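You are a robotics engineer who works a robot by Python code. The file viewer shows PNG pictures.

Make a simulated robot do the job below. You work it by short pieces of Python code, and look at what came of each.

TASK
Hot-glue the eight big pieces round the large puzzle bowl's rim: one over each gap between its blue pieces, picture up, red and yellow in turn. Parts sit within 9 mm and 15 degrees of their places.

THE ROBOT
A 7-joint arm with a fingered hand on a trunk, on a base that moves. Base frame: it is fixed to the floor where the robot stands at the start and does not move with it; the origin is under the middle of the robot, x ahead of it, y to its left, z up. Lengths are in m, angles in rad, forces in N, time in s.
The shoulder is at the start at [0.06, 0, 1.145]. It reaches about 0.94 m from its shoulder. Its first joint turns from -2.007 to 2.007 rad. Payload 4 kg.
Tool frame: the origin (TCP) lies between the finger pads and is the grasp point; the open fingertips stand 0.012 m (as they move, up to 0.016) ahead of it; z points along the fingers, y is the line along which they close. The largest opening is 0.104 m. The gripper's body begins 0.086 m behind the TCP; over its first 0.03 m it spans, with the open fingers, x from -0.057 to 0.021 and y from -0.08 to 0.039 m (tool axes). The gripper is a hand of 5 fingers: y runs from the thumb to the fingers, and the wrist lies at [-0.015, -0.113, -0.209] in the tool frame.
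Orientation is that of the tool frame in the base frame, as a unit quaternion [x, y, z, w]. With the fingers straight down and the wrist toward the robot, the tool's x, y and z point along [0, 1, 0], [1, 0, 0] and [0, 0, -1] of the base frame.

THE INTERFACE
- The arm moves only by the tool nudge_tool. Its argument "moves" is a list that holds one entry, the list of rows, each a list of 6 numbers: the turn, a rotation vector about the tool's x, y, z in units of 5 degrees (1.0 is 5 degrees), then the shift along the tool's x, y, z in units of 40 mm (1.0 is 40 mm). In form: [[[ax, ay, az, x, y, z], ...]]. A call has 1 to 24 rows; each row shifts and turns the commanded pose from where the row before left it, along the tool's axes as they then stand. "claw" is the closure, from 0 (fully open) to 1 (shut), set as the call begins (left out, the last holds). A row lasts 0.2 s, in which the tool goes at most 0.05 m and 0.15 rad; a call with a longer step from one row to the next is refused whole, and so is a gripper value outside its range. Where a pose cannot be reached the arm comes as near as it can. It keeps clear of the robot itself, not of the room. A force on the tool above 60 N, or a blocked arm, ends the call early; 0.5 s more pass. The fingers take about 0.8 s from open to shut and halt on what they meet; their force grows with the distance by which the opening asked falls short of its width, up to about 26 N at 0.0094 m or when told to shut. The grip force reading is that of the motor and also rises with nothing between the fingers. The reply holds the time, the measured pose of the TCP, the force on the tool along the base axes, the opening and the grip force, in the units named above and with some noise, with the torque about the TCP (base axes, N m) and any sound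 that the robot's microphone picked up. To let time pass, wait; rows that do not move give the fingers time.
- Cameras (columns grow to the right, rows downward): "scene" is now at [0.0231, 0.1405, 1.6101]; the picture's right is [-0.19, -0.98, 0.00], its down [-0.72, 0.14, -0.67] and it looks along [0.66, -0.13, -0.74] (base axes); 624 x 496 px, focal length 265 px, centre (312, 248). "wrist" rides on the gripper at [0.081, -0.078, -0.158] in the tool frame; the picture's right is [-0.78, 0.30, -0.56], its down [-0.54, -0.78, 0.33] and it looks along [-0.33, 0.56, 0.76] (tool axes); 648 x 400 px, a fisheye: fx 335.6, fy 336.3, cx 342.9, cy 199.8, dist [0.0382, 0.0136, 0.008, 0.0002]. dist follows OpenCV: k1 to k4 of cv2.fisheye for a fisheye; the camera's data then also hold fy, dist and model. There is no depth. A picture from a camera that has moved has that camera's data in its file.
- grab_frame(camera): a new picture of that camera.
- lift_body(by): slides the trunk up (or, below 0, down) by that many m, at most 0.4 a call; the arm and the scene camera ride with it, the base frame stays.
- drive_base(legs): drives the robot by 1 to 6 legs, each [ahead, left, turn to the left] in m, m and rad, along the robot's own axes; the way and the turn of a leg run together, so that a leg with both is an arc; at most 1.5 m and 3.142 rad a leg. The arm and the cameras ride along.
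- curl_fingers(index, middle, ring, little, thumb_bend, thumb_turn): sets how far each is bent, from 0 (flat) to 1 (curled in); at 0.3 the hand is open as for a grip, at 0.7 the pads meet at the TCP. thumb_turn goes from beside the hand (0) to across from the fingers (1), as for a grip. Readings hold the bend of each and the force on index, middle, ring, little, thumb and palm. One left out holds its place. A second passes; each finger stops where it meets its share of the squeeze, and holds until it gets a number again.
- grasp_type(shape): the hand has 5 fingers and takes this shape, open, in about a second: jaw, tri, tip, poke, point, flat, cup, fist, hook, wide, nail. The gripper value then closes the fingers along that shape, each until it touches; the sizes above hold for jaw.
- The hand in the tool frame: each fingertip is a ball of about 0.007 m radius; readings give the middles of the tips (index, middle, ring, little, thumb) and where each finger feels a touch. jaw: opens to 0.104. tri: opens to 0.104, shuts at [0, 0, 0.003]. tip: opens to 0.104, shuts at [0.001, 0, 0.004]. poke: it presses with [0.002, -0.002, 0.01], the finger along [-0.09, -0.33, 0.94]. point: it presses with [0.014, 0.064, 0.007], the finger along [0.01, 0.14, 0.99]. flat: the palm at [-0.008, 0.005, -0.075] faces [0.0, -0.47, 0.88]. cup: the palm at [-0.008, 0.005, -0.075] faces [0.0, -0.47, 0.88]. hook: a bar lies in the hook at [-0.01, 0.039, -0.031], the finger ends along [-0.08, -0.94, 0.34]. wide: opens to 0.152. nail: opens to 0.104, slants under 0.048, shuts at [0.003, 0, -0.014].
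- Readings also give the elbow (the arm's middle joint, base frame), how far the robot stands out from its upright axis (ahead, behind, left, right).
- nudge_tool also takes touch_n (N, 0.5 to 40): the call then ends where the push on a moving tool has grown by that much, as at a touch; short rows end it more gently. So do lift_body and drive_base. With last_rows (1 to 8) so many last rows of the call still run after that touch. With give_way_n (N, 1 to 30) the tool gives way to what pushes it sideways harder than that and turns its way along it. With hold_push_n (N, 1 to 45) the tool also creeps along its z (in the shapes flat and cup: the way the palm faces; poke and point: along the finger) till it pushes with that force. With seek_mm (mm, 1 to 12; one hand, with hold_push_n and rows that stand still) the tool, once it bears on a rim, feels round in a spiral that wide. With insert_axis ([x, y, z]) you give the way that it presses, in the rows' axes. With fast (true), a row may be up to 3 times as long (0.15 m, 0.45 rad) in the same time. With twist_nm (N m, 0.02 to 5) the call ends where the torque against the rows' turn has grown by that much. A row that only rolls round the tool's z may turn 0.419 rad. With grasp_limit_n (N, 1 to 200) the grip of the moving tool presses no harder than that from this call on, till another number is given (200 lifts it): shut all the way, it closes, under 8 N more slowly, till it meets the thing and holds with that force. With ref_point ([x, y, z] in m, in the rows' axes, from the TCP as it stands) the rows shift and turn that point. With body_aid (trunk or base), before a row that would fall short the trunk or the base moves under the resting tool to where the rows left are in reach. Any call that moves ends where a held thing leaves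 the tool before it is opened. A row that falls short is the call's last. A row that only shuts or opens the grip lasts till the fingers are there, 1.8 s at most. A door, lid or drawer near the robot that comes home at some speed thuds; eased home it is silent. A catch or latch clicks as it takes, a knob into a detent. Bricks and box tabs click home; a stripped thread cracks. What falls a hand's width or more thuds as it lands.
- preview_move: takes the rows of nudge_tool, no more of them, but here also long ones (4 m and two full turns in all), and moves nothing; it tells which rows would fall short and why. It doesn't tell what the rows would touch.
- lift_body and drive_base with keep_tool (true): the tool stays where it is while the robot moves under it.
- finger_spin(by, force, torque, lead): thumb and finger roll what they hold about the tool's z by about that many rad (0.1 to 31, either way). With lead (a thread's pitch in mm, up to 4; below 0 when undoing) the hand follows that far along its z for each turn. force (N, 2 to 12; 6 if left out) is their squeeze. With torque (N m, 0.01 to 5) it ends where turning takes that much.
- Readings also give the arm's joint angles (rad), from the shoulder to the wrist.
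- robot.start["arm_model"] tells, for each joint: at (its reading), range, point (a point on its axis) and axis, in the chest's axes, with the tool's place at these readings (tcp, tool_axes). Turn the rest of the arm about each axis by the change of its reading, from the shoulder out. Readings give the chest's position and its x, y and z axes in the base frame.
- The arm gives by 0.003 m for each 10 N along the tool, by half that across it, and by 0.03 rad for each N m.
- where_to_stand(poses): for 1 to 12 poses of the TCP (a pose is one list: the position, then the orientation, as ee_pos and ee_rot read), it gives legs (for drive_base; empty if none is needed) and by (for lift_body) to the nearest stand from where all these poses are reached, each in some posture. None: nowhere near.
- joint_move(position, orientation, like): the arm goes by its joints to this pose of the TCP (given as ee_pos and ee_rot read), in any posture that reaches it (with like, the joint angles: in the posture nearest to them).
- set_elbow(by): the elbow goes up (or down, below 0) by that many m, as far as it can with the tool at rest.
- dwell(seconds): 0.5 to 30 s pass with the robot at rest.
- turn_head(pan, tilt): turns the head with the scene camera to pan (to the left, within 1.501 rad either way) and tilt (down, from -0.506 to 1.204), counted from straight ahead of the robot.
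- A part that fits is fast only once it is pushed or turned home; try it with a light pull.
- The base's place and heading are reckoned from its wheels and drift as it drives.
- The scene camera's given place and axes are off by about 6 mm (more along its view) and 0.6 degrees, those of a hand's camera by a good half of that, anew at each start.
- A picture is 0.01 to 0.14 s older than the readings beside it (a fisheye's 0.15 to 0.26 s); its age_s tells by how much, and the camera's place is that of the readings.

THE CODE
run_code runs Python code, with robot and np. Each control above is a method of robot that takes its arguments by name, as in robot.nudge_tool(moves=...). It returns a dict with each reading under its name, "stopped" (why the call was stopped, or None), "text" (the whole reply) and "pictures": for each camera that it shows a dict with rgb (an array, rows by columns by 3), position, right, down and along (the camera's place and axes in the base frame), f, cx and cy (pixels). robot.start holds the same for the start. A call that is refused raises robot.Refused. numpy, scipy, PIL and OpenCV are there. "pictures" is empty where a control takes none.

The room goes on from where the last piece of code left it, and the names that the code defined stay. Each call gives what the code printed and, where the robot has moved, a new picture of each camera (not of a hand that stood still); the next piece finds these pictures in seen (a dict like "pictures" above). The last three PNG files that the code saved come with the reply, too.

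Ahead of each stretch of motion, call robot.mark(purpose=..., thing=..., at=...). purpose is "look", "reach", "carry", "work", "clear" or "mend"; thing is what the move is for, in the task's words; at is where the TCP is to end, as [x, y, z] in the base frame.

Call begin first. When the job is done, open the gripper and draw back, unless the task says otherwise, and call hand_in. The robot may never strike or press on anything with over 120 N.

Request:
begin()

```text
The code runs in /workdir/runs/start0.
clock: 0.0
ee_pos: [0.4901, 0.4484, 1.1042]
ee_rot: [0.708, 0.706, 0.0, 0.001]
contact_force: [-0.2, -0.2, -0.1]
ft_torque: [0.02, 0.0, 0.02]
grip_width: 0.1039
grasp_force: 0.0
shape: jaw
bend: [0.3, 0.3, 0.3, 0.3, 0.3, 0.97]
finger forces: [0.1, 0.0, 0.0, 0.1, 0.1, 0.0]
fingertips: [[0.0054, 0.0582, 0.0028], [-0.0113, 0.0585, 0.0044], [-0.0283, 0.0589, 0.0], [-0.0424, 0.0572, -0.0194], [-0.0006, -0.0587, 0.0018]]
joint angles: [-1.391, 0.74, -0.768, 1.279, 0.005, 0.833, 0.881]
elbow: [0.1037, 0.2319, 1.4052]
trunk travel left (down, up): [-0.725, 0.265]
robot x, y, heading: [-0.0017, -0.0, 0.001]
stands out: [0.566, 0.276, 0.494, 0.276]
chest position: [0.001, 0.0031, 1.1453]
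chest axes: [[1.0, 0.0, -0.0009], [0.0, 1.0, -0.0023], [0.0009, 0.0023, 1.0]]
head pan, tilt: [-0.194, 0.829]
at 0 s; pictures: scene, wrist
```

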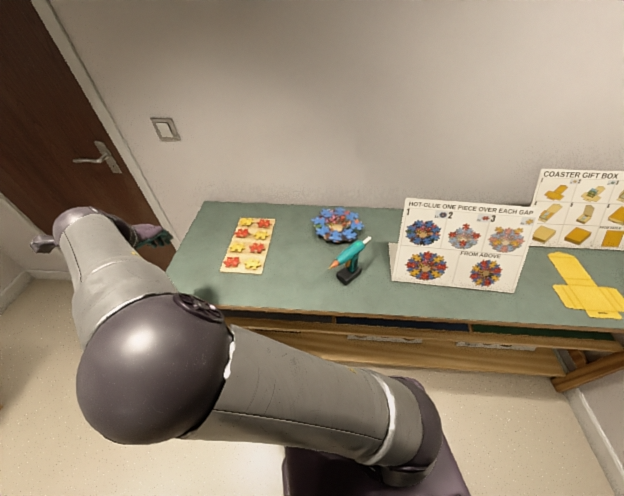

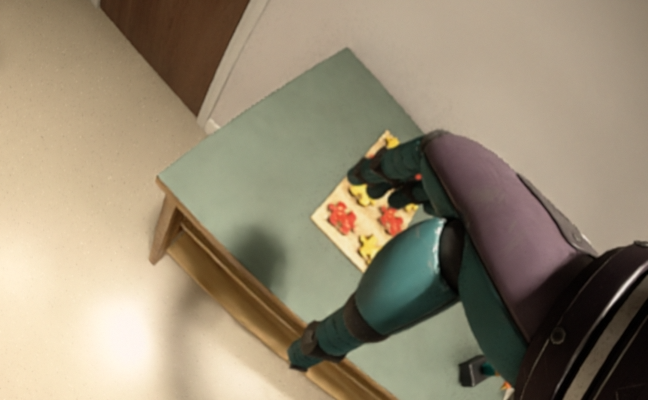

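```python
from PIL import Image
import cv2, json
print({k:(v if k!='pictures' else None) for k,v in robot.start.items()})
P=robot.start['pictures']
for c in P: print(c,{k:v for k,v in P[c].items() if k!='rgb'})
def crop(rgb,box,s,name):
    im=Image.fromarray(rgb).crop(box); im=im.resize((int(im.width*s),int(im.height*s)),Image.BICUBIC); im.save(name); return im
crop(P['scene']['rgb'],(385,190,545,300),7,'a.png')
crop(P['scene']['rgb'],(205,195,390,300),6,'b.png')
```

```text
{'stopped': None, 'text': 'clock: 0.0\nee_pos: [0.4901, 0.4484, 1.1042]\nee_rot: [0.708, 0.706, 0.0, 0.001]\ncontact_force: [-0.2, -0.2, -0.1]\nft_torque: [0.02, 0.0, 0.02]\ngrip_width: 0.1039\ngrasp_force: 0.0\nshape: jaw\nbend: [0.3, 0.3, 0.3, 0.3, 0.3, 0.97]\nfinger forces: [0.1, 0.0, 0.0, 0.1, 0.1, 0.0]\nfingertips: [[0.0054, 0.0582, 0.0028], [-0.0113, 0.0585, 0.0044], [-0.0283, 0.0589, 0.0], [-0.0424, 0.0572, -0.0194], [-0.0006, -0.0587, 0.0018]]\njoint angles: [-1.391, 0.74, -0.768, 1.279, 0.005, 0.833, 0.881]\nelbow: [0.1037, 0.2319, 1.4052]\ntrunk travel left (down, up): [-0.725, 0.265]\nrobot x, y, heading: [-0.0017, -0.0, 0.001]\nstands out: [0.566, 0.276, 0.494, 0.276]\nchest position: [0.001, 0.0031, 1.1453]\nchest axes: [[1.0, 0.0, -0.0009], [0.0, 1.0, -0.0023], [0.0009, 0.0023, 1.0]]\nhead pan, tilt: [-0.194, 0.829]', 'clock': 0.0, 'ee_pos': [0.4901, 0.4484, 1.1042], 'ee_rot': [0.708, 0.706, 0.0, 0.001], 'contact_force': [-0.2, -0.2, -0.1], 'ft_torque': [0.02, 0.0, 0.02], 'grip_width': 0.1039, 'grasp_force': 0.0, 'shape': 'jaw', 'bend': [0.3, 0.3, 0.3, 0.3, 0.3, 0.97], 'finger forces': [0.1, 0.0, 0.0, 0.1, 0.1, 0.0], 'fingertips': [[0.0054, 0.0582, 0.0028], [-0.0113, 0.0585, 0.0044], [-0.0283, 0.0589, 0.0], [-0.0424, 0.0572, -0.0194], [-0.0006, -0.0587, 0.0018]], 'joint angles': [-1.391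, 0.74, -0.768, 1.279, 0.005, 0.833, 0.881], 'elbow': [0.1037, 0.2319, 1.4052], 'trunk travel left (down, up)': [-0.725, 0.265], 'robot x, y, heading': [-0.0017, -0.0, 0.001], 'stands out': [0.566, 0.276, 0.494, 0.276], 'chest position': [0.001, 0.0031, 1.1453], 'chest axes': [[1.0, 0.0, -0.0009], [0.0, 1.0, -0.0023], [0.0009, 0.0023, 1.0]], 'head pan, tilt': [-0.194, 0.829], 'pictures': None, 'arm_model': {'at': [-1.39085, 0.73967, -0.76882, 1.27933, 0.00541, 0.83322, 0.88122], 'range': [[-1.95477, 1.95477], [-0.31416, 2.70526], [-2.56563, 2.56563], [0.03491, 2.6529], [-2.86234, 2.86234], [-2.00713, 2.00713], [-3.00197, 3.00197]], 'point': [[0.0591, -0.0024, -0.0998], [0.059, -0.0026, 0.0002], [0.0716, 0.0669, 0.0779], [0.101, 0.2289, 0.2593], [0.1885, 0.293, 0.2313], [0.3744, 0.4292, 0.1718], [0.4166, 0.4295, 0.116]], 'axis': [[0.0009, 0.0023, -1.0], [-0.9839, 0.179, -0.0005], [0.12, 0.6615, 0.7403], [-0.6148, 0.635, -0.4678], [0.7811, 0.5723, -0.2498], [-0.6154, 0.6378, -0.4632], [0.6035, 0.0033, -0.7973]], 'slides': [False, False, False, False, False, False, False], 'tcp': [0.4883, 0.4451, -0.0371], 'tool_axes': [[-0.0003, 1.0, 0.0039], [1.0, 0.0003, 0.0022], [0.0022, 0.0039, -1.0]]}}
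scene {'position': array([0.0231, 0.1405, 1.6101]), 'right': array([-0.1917, -0.9814,  0.0024]), 'down': array([-0.7247,  0.1399, -0.6748]), 'along': array([ 0.6619, -0.1311, -0.738 ]), 'f': 264.9, 'cx': 312.0, 'cy': 248.0, 'age_s': 0.039}
wrist {'position': array([0.4115, 0.531 , 1.2634]), 'right': array([ 0.2954, -0.7759,  0.5574]), 'down': array([-0.7764, -0.5349, -0.3332]), 'along': array([ 0.5567, -0.3344, -0.7605]), 'f': 335.6, 'cx': 342.9, 'cy': 199.8, 'fy': 336.3, 'dist': array([0.0382, 0.0136, 0.008 , 0.0002]), 'model': 'fisheye', 'age_s': 0.257}
at 0 s; pictures: a.png, b.png
```

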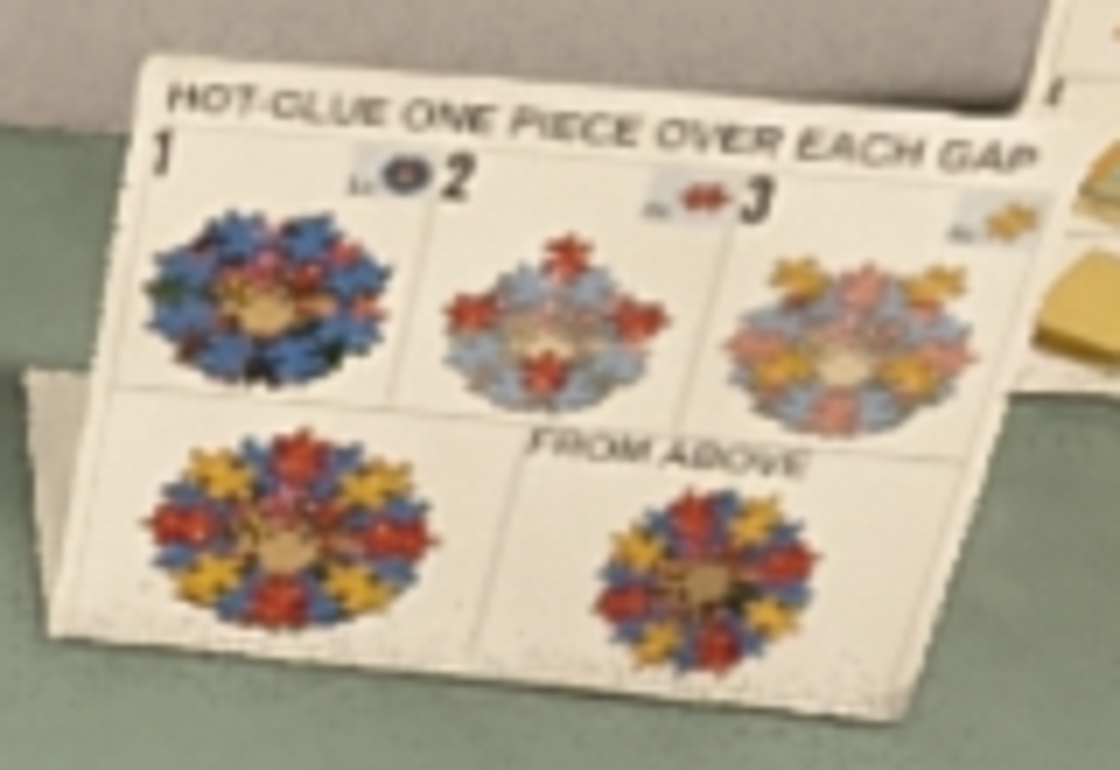

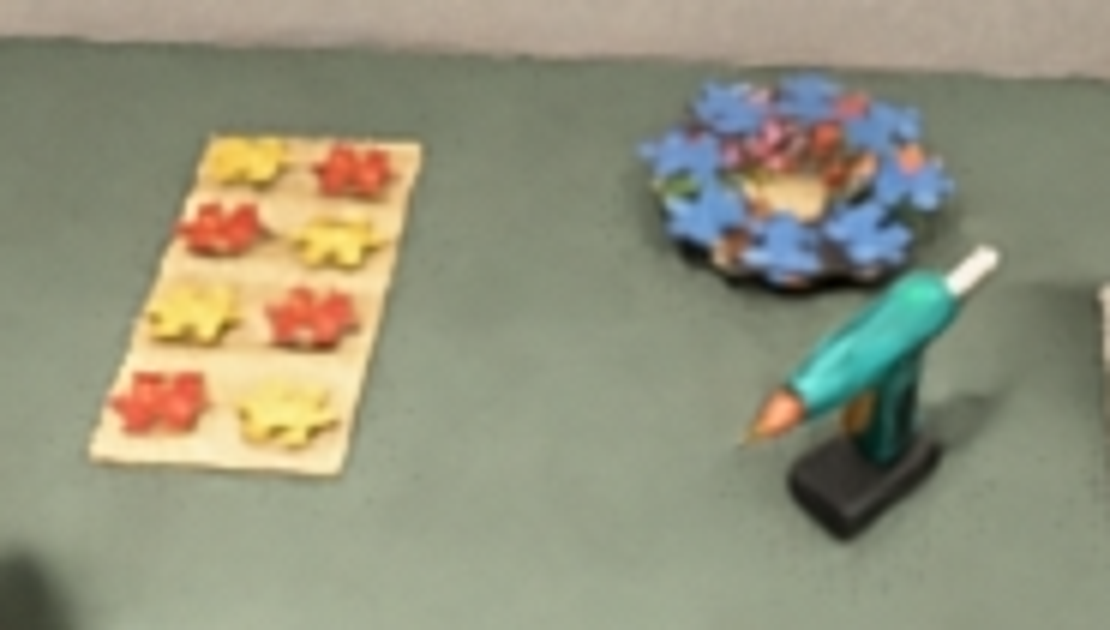

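```python
from scipy.spatial.transform import Rotation as Rot
from scipy.optimize import least_squares
np.set_printoptions(precision=4,suppress=True,linewidth=160)
def camR(c): 
    M=np.stack([c['right'],c['down'],c['along']],1); U,_,Vt=np.linalg.svd(M); return U@Vt
def ray(c,uv):
    uv=np.atleast_2d(np.array(uv,float))
    if c.get('model')=='fisheye':
        K=np.array([[c['f'],0,c['cx']],[0,c['fy'],c['cy']],[0,0,1]])
        xy=cv2.fisheye.undistortPoints(uv[:,None,:],K,np.array(c['dist']))[:,0]
    else: xy=(uv-[c['cx'],c['cy']])/c['f']
    d=np.c_[xy,np.ones(len(xy))]@camR(c).T
    return d/np.linalg.norm(d,axis=1)[:,None]
def proj(c,X):
    X=np.atleast_2d(np.array(X,float)); q=(X-c['position'])@camR(c)
    if c.get('model')=='fisheye':
        r=np.hypot(q[:,0],q[:,1])+1e-12; th=np.arctan2(r,q[:,2]); k=c['dist']
        td=th*(1+k[0]*th**2+k[1]*th**4+k[2]*th**6+k[3]*th**8)
        return np.c_[c['f']*td*q[:,0]/r+c['cx'],c['fy']*td*q[:,1]/r+c['cy']]
    return q[:,:2]/q[:,2:]*c['f']+[c['cx'],c['cy']]
def onz(c,uv,z):
    d=ray(c,uv); return c['position']+d*((z-c['position'][2])/d[:,2])[:,None]
def tri(obs):
    A=np.zeros((3,3));b=np.zeros(3)
    for c,uv in obs:
        d=ray(c,uv)[0];M=np.eye(3)-np.outer(d,d);A+=M;b+=M@c['position']
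    X=np.linalg.solve(A,b)
    return X,[ (proj(c,X)[0]-uv).round(1) for c,uv in obs]
def avg(cam,n=8):
    fs=[robot.grab_frame(camera=cam)['pictures'][cam] for i in range(n)]
    c=dict(fs[-1]); c['rgb']=np.mean([f['rgb'].astype(float) for f in fs],0).round().astype(np.uint8)
    for k in ['position','right','down','along']: c[k]=np.mean([f[k] for f in fs],0)
    return c
from PIL import ImageDraw
def gcrop(rgb,box,s,name,step=10,pts=None,gam=1.0):
    if gam!=1: rgb=(255*(rgb/255.)**gam).astype(np.uint8)
    im=Image.fromarray(rgb).crop(box); im=im.resize((int(im.width*s),int(im.height*s)),Image.BICUBIC)
    d=ImageDraw.Draw(im)
    if step:
      for x in range((box[0]//step+1)*step,box[2],step):
        X=(x+.5-box[0])*s; d.line([(X,0),(X,8)],fill=(255,255,0)); d.text((X+2,8),str(x),fill=(255,255,0))
      for y in range((box[1]//step+1)*step,box[3],step):
        Y=(y+.5-box[1])*s; d.line([(0,Y),(8,Y)],fill=(255,255,0)); d.text((10,Y-4),str(y),fill=(255,255,0))
    if pts is not None:
        for p in pts:
            X=(p[0]+.5-box[0])*s;Y=(p[1]+.5-box[1])*s; d.ellipse([X-2,Y-2,X+2,Y+2],fill=(255,0,255))
    im.save(name); return im
S0=avg('scene');W0=avg('wrist')
print(robot.grab_frame(camera='scene')['text'])
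gcrop(W0['rgb'],(290,100,520,400),4,'a.png',20)
gcrop(S0['rgb'],(300,195,390,295),11,'b.png')
gcrop(S0['rgb'],(160,195,290,305),8,'c.png')
```

```text
taken
at 0 s; pictures: a.png, b.png, c.png
```

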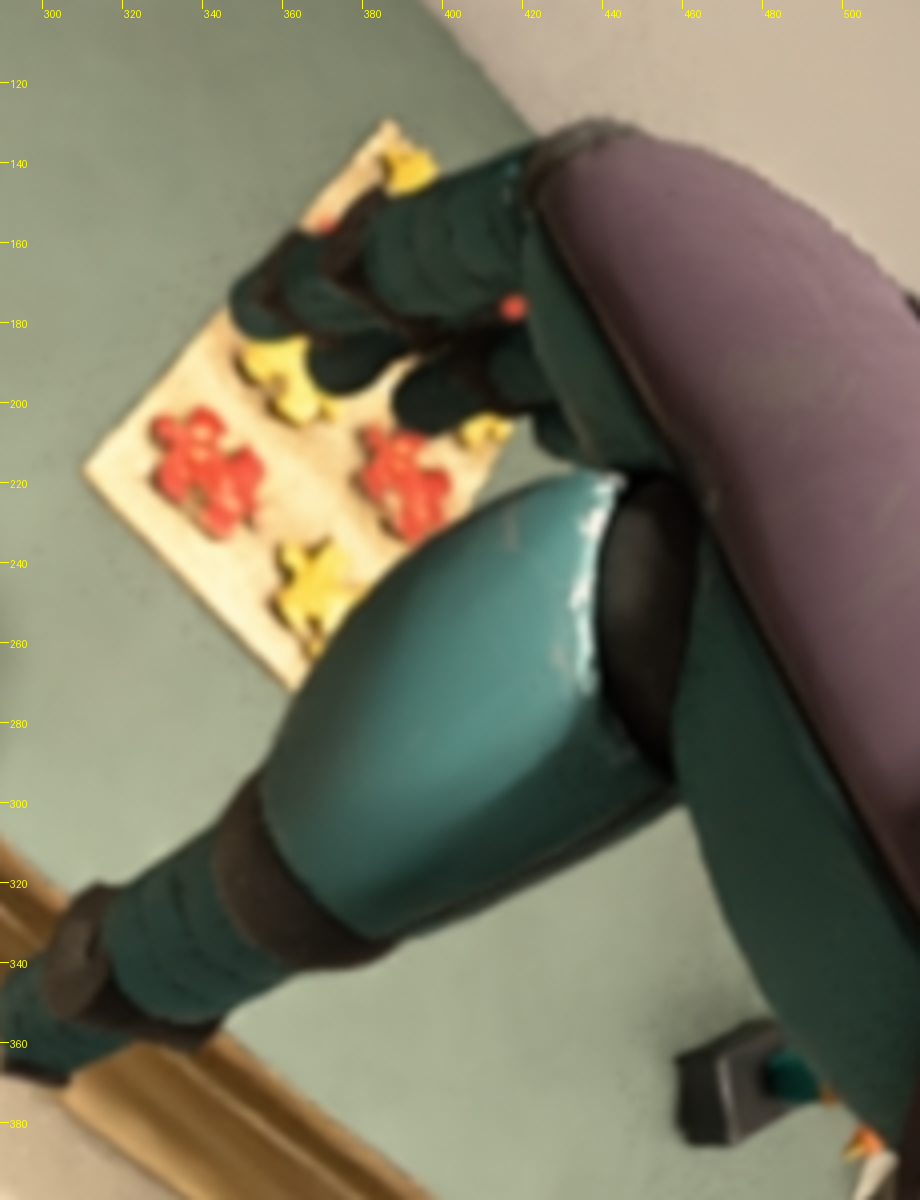

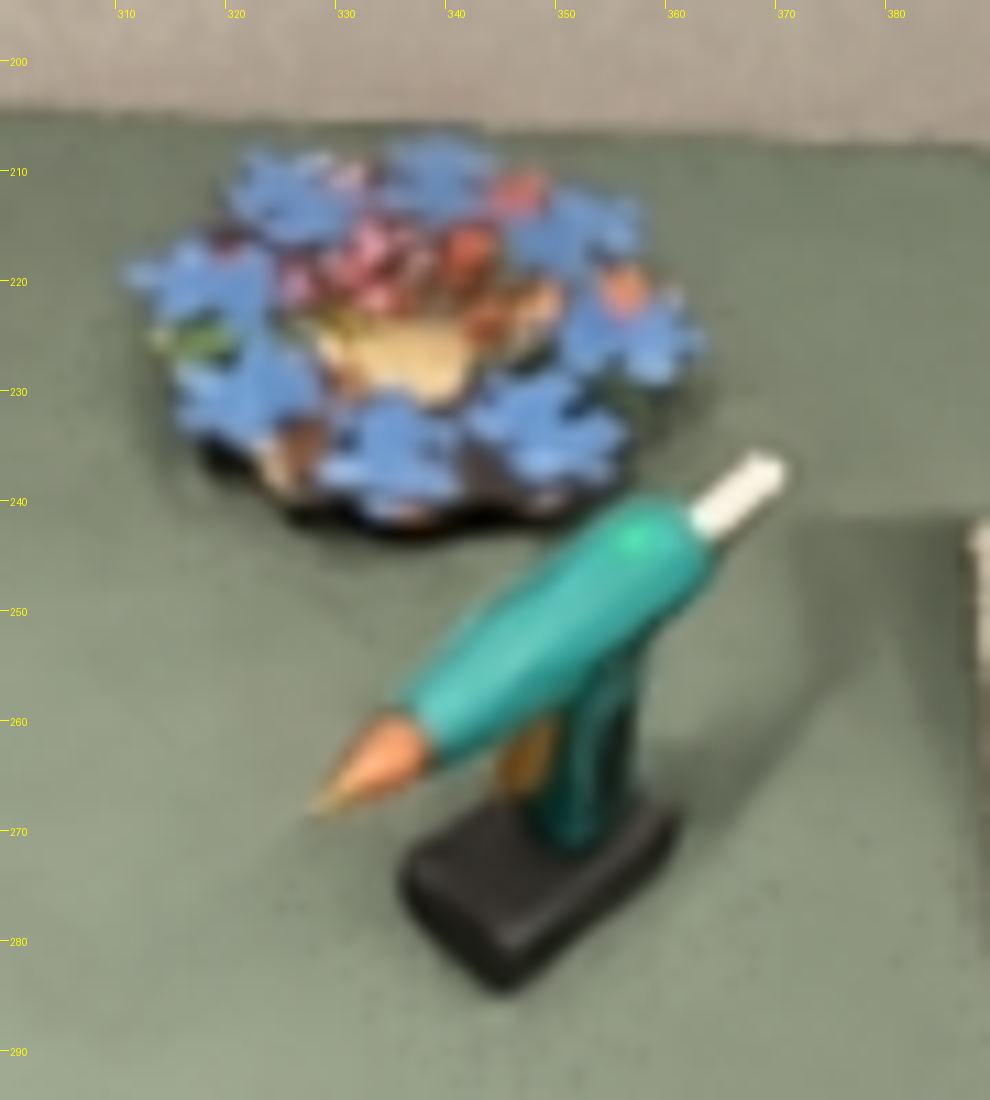

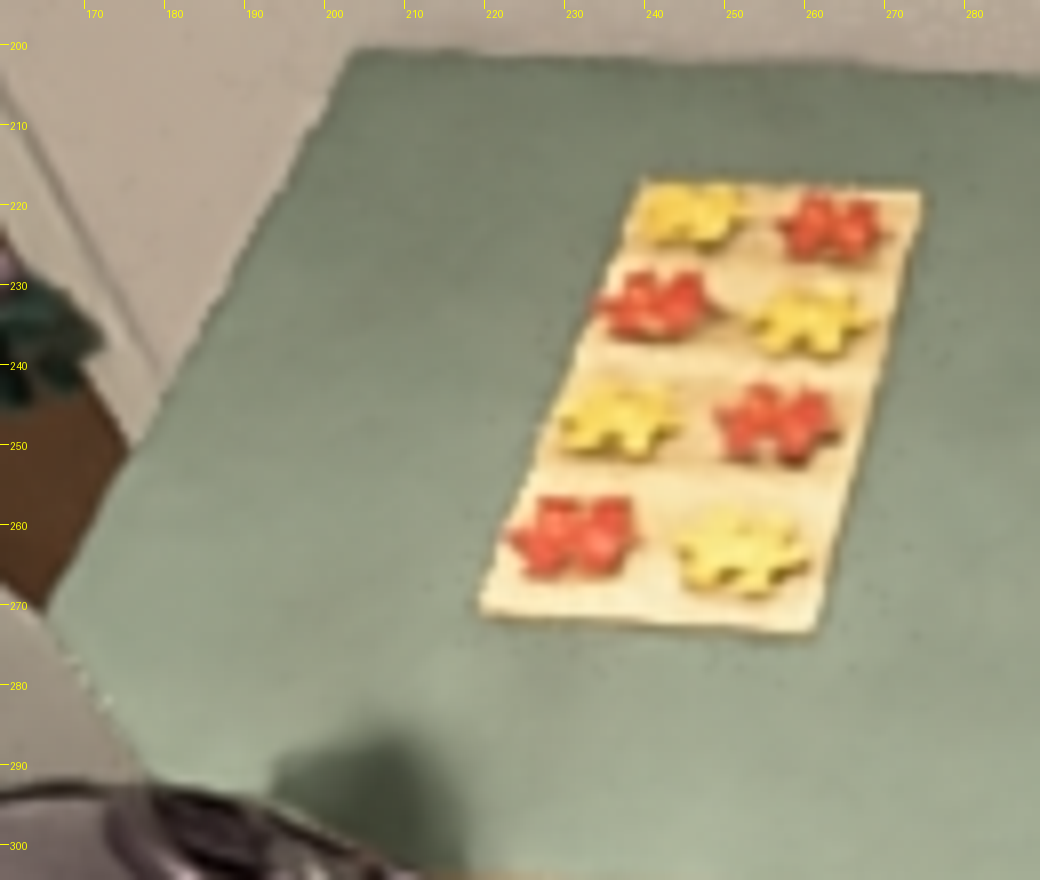

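```python
for n,a,b in [('tray near-left',(219.3,271),(310,216.5)),('tray far-left',(239.7,216.7),(386.5,129)),('table far-left',(203.7,200.5),(347,46.5)),('red near',(231.3,261.3),(341,217)),('yellow near',(252,263.5),(370,249)),('red2',(256.5,247),(391,220)),('nozzle tip',(327.5,268.5),(500,388.5))]:
    print(n,tri([(S0,a),(W0,b)]))
```

```text
tray near-left (array([0.6908, 0.3693, 0.8008]), [array([-0.4,  1.7]), array([ 3.1, -2.5])])
tray far-left (array([0.9934, 0.2868, 0.8022]), [array([0.3, 1.4]), array([ 1.8, -2.3])])
table far-left (array([1.1703, 0.4634, 0.79  ]), [array([0.3, 0.9]), array([ 0.8, -1.5])])
red near (array([0.7168, 0.3214, 0.8147]), [array([-0.3,  2.1]), array([ 3.5, -3. ])])
yellow near (array([0.6961, 0.2439, 0.8098]), [array([-0.2,  1.8]), array([ 2.9, -2.6])])
red2 (array([0.7732, 0.2209, 0.8165]), [array([-0. ,  1.8]), array([ 2.7, -2.6])])
nozzle tip (array([ 0.5144, -0.0063,  0.946 ]), [array([-0.2,  2.2]), array([ 3.1, -2.8])])
at 0 s; pictures: none, as the robot has not moved
```

```python
zt=0.795
for n,uv,z in [('bowl c',(337,224),0.85),('bowl L',(311,219.5),0.85),('bowl R',(363.5,225),0.85),('bowl far',(339,207),0.85),('bowl near',(335,242),0.85),
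 ('batt near',(345,285),zt),('batt left',(336,277),zt),('batt right',(361.5,272),zt),('nozzle',(327.5,268.5),0.94),('barrel back',(361,243),0.94),('stick end',(369.5,237),0.94),
 ('table front',(230,307),zt),('table front',(600,332),zt),('table back',(300,204),zt),('card fl',(391,281),zt),('card fr',(514,293),zt),('card bl',(388,242),zt),('tray nr',(261,273.5),zt),('tray fr',(274.5,218.5),zt)]:
    print(n,onz(S0,uv,z)[0])
AM=robot.start['arm_model']
at=np.array(AM['at']);PT=np.array(AM['point']);AX=np.array(AM['axis']);AX/=np.linalg.norm(AX,axis=1)[:,None];RG=np.array(AM['range'])
TA=np.array(AM['tool_axes']).T; U,_,Vt=np.linalg.svd(TA);TA=U@Vt
def fk(q,full=False):
    R=np.eye(3);t=np.zeros(3);pts=[];axs=[]
    for i in range(7):
        p=R@PT[i]+t;a=R@AX[i];pts.append(p);axs.append(a)
        Ri=Rot.from_rotvec(a*(q[i]-at[i])).as_matrix()
        R=Ri@R;t=Ri@(t-p)+p
    P_=R@np.array(AM['tcp'])+t
    return (P_,R@TA,np.array(pts),np.array(axs)) if full else (P_,R@TA)
p,R,pts,axs=fk(np.zeros(7),True);print(p,R,pts,axs,sep='\n')
p,R,pts,axs=fk(at,True)
print('in tool frame',(pts-p)@R, axs@R,sep='\n')
Image.fromarray(S0['rgb']).resize((1248,992),Image.BICUBIC).save('a.png')
```

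```text
bowl c [ 0.8201 -0.125   0.85  ]
bowl L [ 0.8691 -0.0222  0.85  ]
bowl R [ 0.7928 -0.2335  0.85  ]
bowl far [ 0.9286 -0.1629  0.85  ]
bowl near [ 0.7192 -0.0904  0.85  ]
batt near [ 0.549  -0.0886  0.795 ]
batt left [ 0.5907 -0.0651  0.795 ]
batt right [ 0.595  -0.1675  0.795 ]
nozzle [ 0.5274 -0.0102  0.94  ]
barrel back [ 0.6149 -0.151   0.94  ]
stick end [ 0.6374 -0.19    0.94  ]
table front [0.5364 0.3274 0.795 ]
table front [ 0.2152 -0.8501  0.795 ]
table back [ 1.0529 -0.0026  0.795 ]
card fl [ 0.5336 -0.2628  0.795 ]
card fr [ 0.3992 -0.6793  0.795 ]
card bl [ 0.7267 -0.3289  0.795 ]
tray nr [0.6613 0.2129 0.795 ]
tray fr [0.9691 0.131  0.795 ]
[0.0935 0.0103 0.9356]
[[-0.0001 -0.7992  0.6011]
 [ 1.     -0.0014 -0.0017]
 [ 0.0022  0.6011  0.7992]]
[[ 0.0591 -0.0024 -0.0998]
 [ 0.059  -0.0026  0.0002]
 [ 0.059  -0.0028  0.1052]
 [ 0.0588 -0.0035  0.3502]
 [ 0.0587 -0.0037  0.4622]
 [ 0.0585 -0.0042  0.7002]
 [ 0.0584 -0.0043  0.7702]]
[[ 0.0009  0.0023 -1.    ]
 [ 0.      1.      0.0023]
 [-0.0009 -0.0023  1.    ]
 [-0.      1.      0.0023]
 [-0.0009 -0.0022  1.    ]
 [-0.      1.      0.0023]
 [-0.0008 -0.0022  1.    ]]
in tool frame
[[-0.4476 -0.4295  0.06  ]
 [-0.4474 -0.4293 -0.04  ]
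 [-0.3776 -0.4166 -0.1174]
 [-0.2149 -0.3867 -0.2981]
 [-0.151  -0.2993 -0.2696]
 [-0.0151 -0.1134 -0.2092]
 [-0.015  -0.0714 -0.1533]]
[[-0.0016 -0.0013  1.    ]
 [ 0.1793 -0.9838 -0.001 ]
 [ 0.6643  0.1218 -0.7374]
 [ 0.6333 -0.6156  0.4689]
 [ 0.5711  0.7807  0.2537]
 [ 0.6362 -0.6162  0.4643]
 [ 0.      0.6018  0.7987]]
at 0 s; pictures: a.png
```

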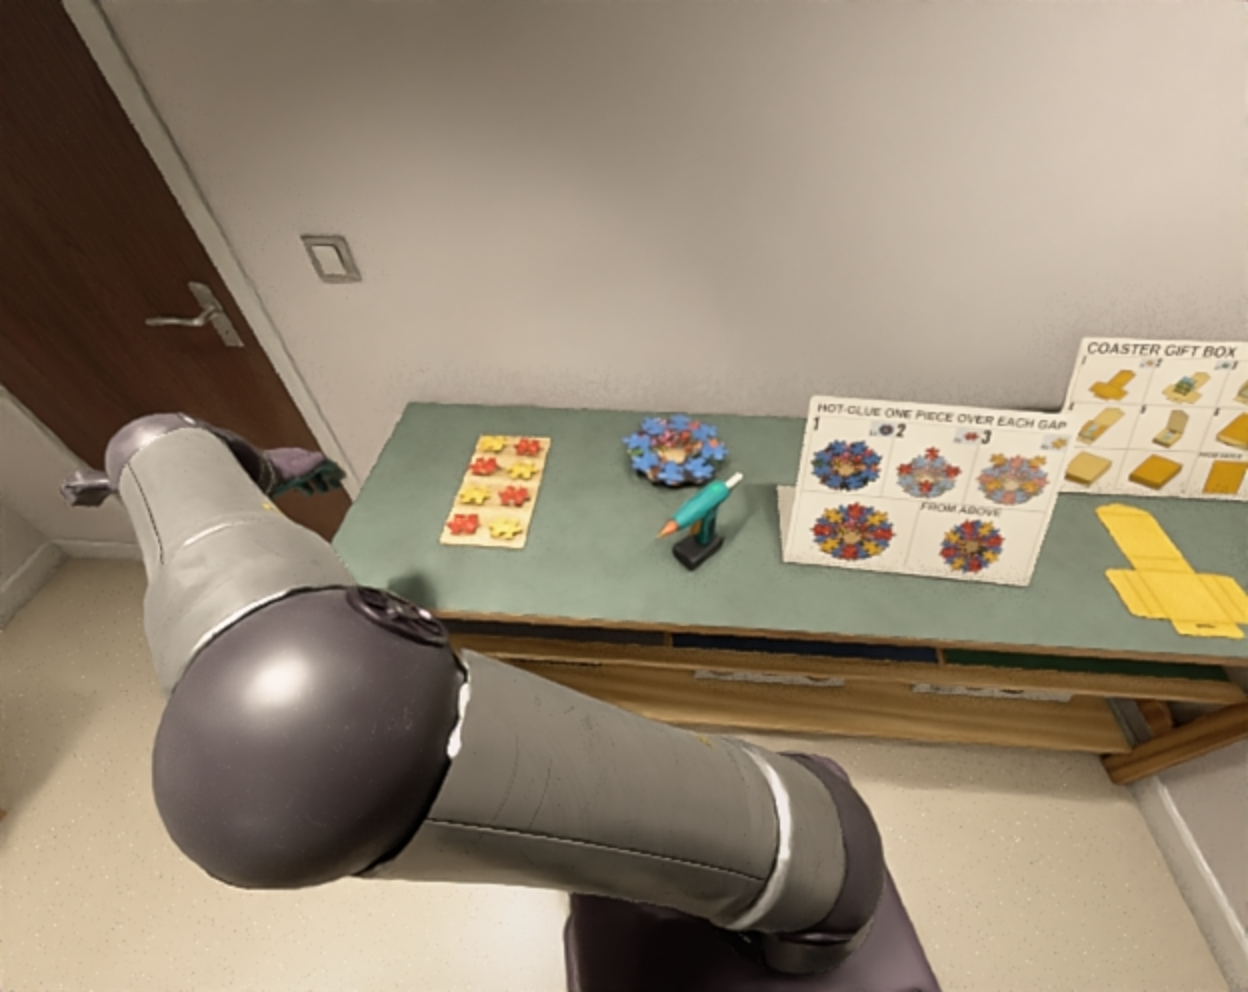

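```python
th=np.arctan2(-(0.5364-0.2152),(0.3274+0.8501)); print(np.degrees(th))
eu=np.array([np.cos(th),np.sin(th),0]);ev=np.array([-np.sin(th),np.cos(th),0]);ez=np.array([0,0,1.])
def T2B(u,v,z): return u*eu+v*ev+z*ez
def B2T(p): p=np.array(p); return np.stack([p@eu,p@ev,p@ez],-1)
for n,uv,z in [('leg foot',(557,391),0),('shelf edge',(400,367),0.15),('shelf edge',(540,377),0.15),('front',(400,316),zt),('robot purple',(283,460),0.3),('robot purple',(425,385),0.3)]:
    print(n,B2T(onz(S0,uv,z)[0]),onz(S0,uv,z)[0])
def ik(p,R,q0,n=60,wq=0.0):
    q=np.array(q0,float)
    for it in range(n):
        P_,R_,pts,axs=fk(q,True)
        e=np.r_[p-P_,0.3*Rot.from_matrix(R@R_.T).as_rotvec()]
        if np.linalg.norm(e)<2e-4: break
        J=np.r_[np.cross(axs,P_-pts).T,0.3*axs.T]
        w=np.ones(7)
        for _ in range(2):
            Jw=J*w; dq=w*(Jw.T@np.linalg.solve(Jw@Jw.T+1e-4*np.eye(6),e))
            bad=((q+dq<RG[:,0]+0.02)&(dq<0))|((q+dq>RG[:,1]-0.02)&(dq>0))
            if not bad.any(): break
            w[bad]=0.05
        dq*=min(1,0.4/np.abs(dq).max())
        q=np.clip(q+dq,RG[:,0]+0.02,RG[:,1]-0.02)
    return q,np.linalg.norm(e)
def Rz(a): return Rot.from_euler('z',a,degrees=True).as_matrix()
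def Rx(a): return Rot.from_euler('x',a,degrees=True).as_matrix()
def Ry(a): return Rot.from_euler('y',a,degrees=True).as_matrix()
RD=np.array([[0,1,0],[1,0,0],[0,0,-1.]]).T
WR=np.array([-0.015,-0.1134,-0.2092])
for su,sv,sz in [(0.12,0.22,1.145),(0.12,0.22,1.25),(0.15,0.22,1.2)]:
    print('stand',su,sv,sz)
    for n,p in [('far rim',(0.905,0.095,0.86)),('right rim',(0.824,0.015,0.86)),('far left piece',(0.86,0.50,0.81)),('near piece',(0.62,0.42,0.81))]:
        ok=[]
        for yaw in range(-120,121,15):
            w=np.array(p)+Rz(yaw)@RD@WR-np.array([su+0.059,sv,sz])
            if np.linalg.norm(w)<0.69: ok.append(yaw)
        print(n,ok[:1],ok[-1:])
```

```text
-15.258000763809374
leg foot [ 0.4883 -1.1826  0.    ] [ 0.1598 -1.2694  0.    ]
shelf edge [ 0.5002 -0.2915  0.15  ] [ 0.4058 -0.4129  0.15  ]
shelf edge [ 0.5035 -1.0075  0.15  ] [ 0.2206 -1.1045  0.15  ]
front [ 0.4406 -0.1251  0.795 ] [ 0.3921 -0.2366  0.795 ]
robot purple [0.0633 0.2567 0.3   ] [0.1286 0.231  0.3   ]
robot purple [ 0.3759 -0.3488  0.3   ] [ 0.2708 -0.4354  0.3   ]
stand 0.12 0.22 1.145
far rim [-75] [30]
right rim [-105] [60]
far left piece [-30] [60]
near piece [-120] [120]
stand 0.12 0.22 1.25
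far rim [-60] [30]
right rim [-90] [45]
far left piece [-15] [45]
near piece [-120] [120]
stand 0.15 0.22 1.2
far rim [-75] [45]
right rim [-120] [60]
far left piece [-45] [75]
near piece [-120] [120]
at 0 s; pictures: none, as the robot has not moved
```

```python
LOG=[]
def show(r,keys=('clock','stopped','ee_pos','ee_rot','contact_force','ft_torque','grip_width','grasp_force','bend','finger forces','joint angles','elbow','chest position')):
    print(' | '.join(f"{k}: {r.get(k)}" for k in keys if k in r))
    extra=[l for l in r['text'].split('\n') if not any(l.startswith(k) for k in list(r.keys()))]
    if extra: print('  >>',extra)
robot.mark(purpose='reach',thing='glue gun',at=[0.77,0.48,1.10])
r=robot.drive_base(legs=[[0.151,0.202,float(th)]]); print(r['text']); LAST=r
S1=avg('scene');W1=avg('wrist')
Image.fromarray(S1['rgb']).resize((1248,992),Image.BICUBIC).save('a.png')
Image.fromarray(W1['rgb']).resize((1296,800),Image.BICUBIC).save('b.png')
```

```text
clock: 2.2
ee_pos: [0.7699, 0.482, 1.1043]
ee_rot: [0.796, 0.606, -0.002, 0.0]
contact_force: [-0.5, 0.0, 0.0]
ft_torque: [0.01, 0.02, -0.01]
grip_width: 0.1039
grasp_force: 0.1
shape: jaw
bend: [0.3, 0.3, 0.3, 0.3, 0.3, 0.97]
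finger forces: [0.0, 0.0, 0.0, 0.0, 0.0, 0.0]
fingertips: [[0.0054, 0.0582, 0.0028], [-0.0113, 0.0585, 0.0044], [-0.0283, 0.0589, 0.0], [-0.0424, 0.0572, -0.0194], [-0.0006, -0.0587, 0.0018]]
joint angles: [-1.389, 0.742, -0.768, 1.276, 0.005, 0.836, 0.881]
elbow: [0.3367, 0.3746, 1.4016]
trunk travel left (down, up): [-0.725, 0.265]
robot x, y, heading: [0.1762, 0.1811, -0.272]
stands out: [0.566, 0.276, 0.495, 0.276]
chest position: [0.1791, 0.1801, 1.1443]
chest axes: [[0.964, -0.2659, -0.0011], [0.2659, 0.964, -0.0025], [0.0017, 0.0021, 1.0]]
head pan, tilt: [-0.194, 0.829]
at 2 s; pictures: scene, wrist, a.png, b.png
```

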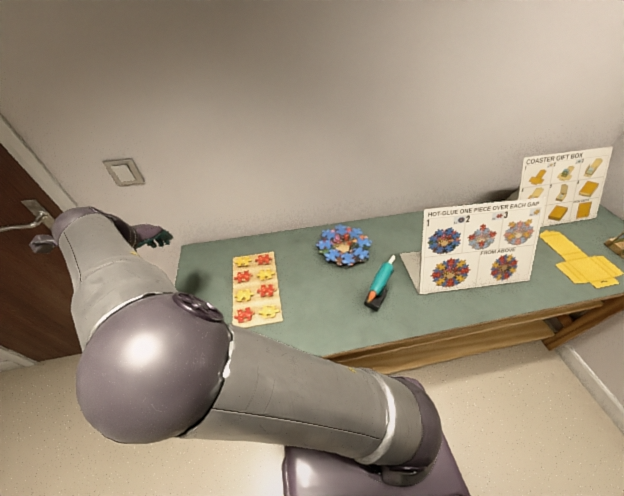

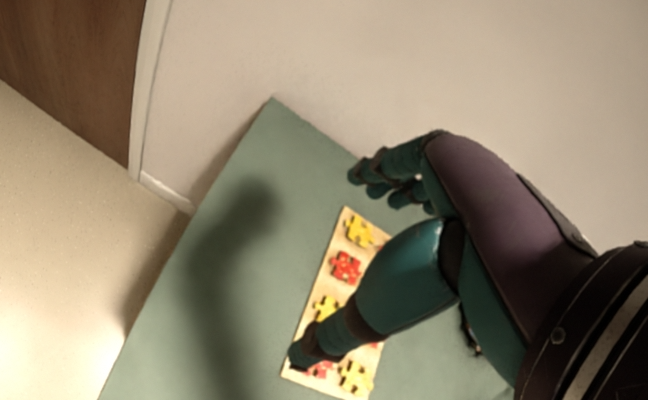

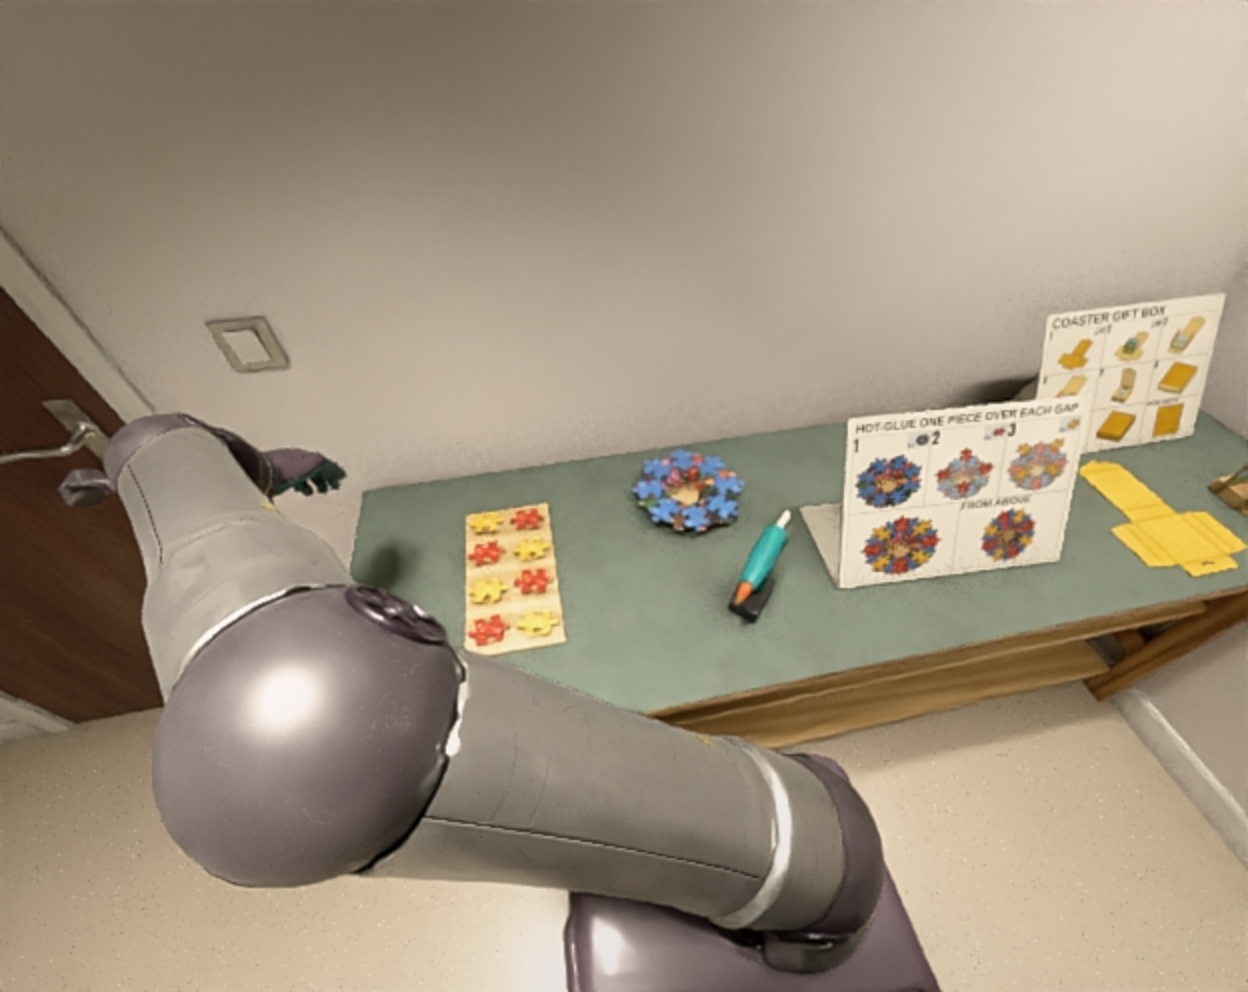

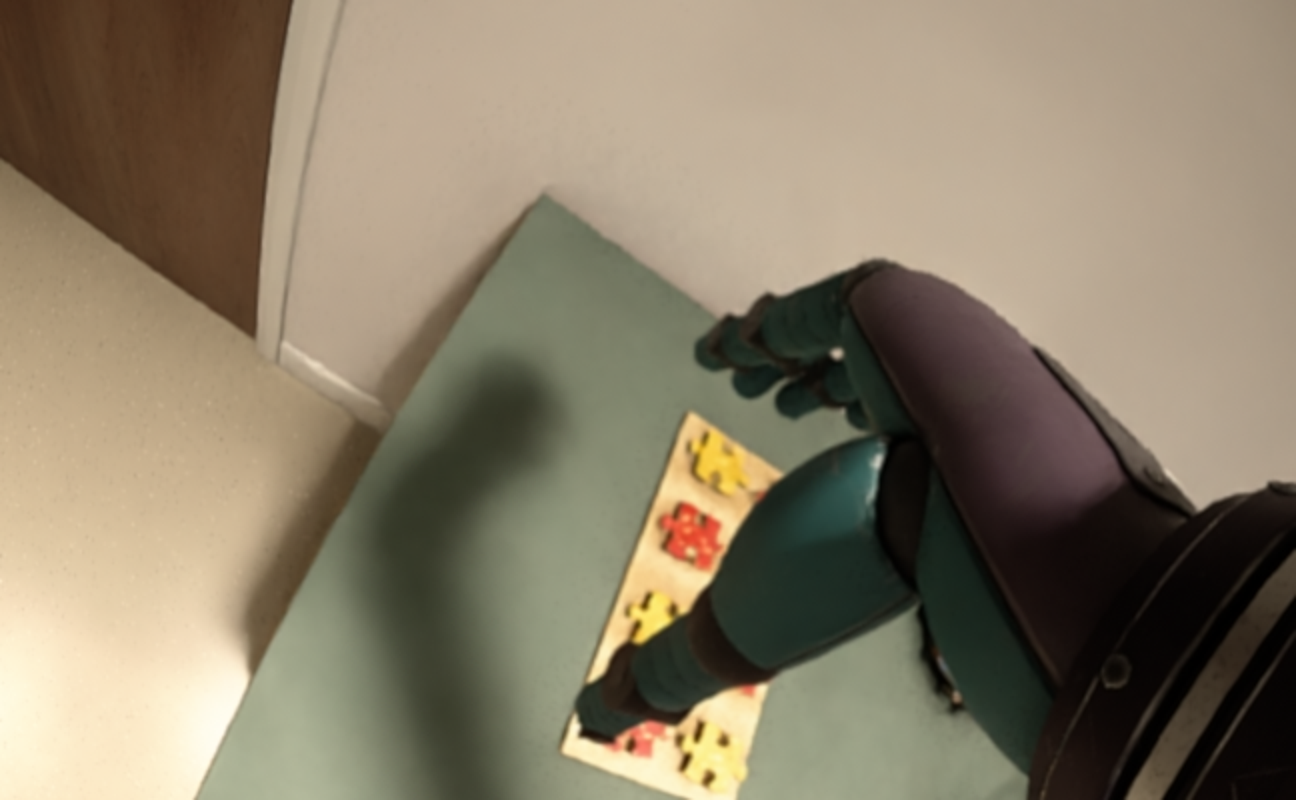

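```python
S1=avg('scene',24)
def sharp(rgb,s=1.0,a=1.2):
    f=rgb.astype(np.float32); return np.clip(f+a*(f-cv2.GaussianBlur(f,(0,0),s)),0,255).astype(np.uint8)
gcrop(sharp(S1['rgb']),(415,195,545,300),9,'a.png')
gcrop(sharp(S1['rgb']),(310,218,405,318),10,'b.png')
gcrop(sharp(W1['rgb']),(270,195,400,400),5,'c.png')
```

```text
at 2 s; pictures: a.png, b.png, c.png
```

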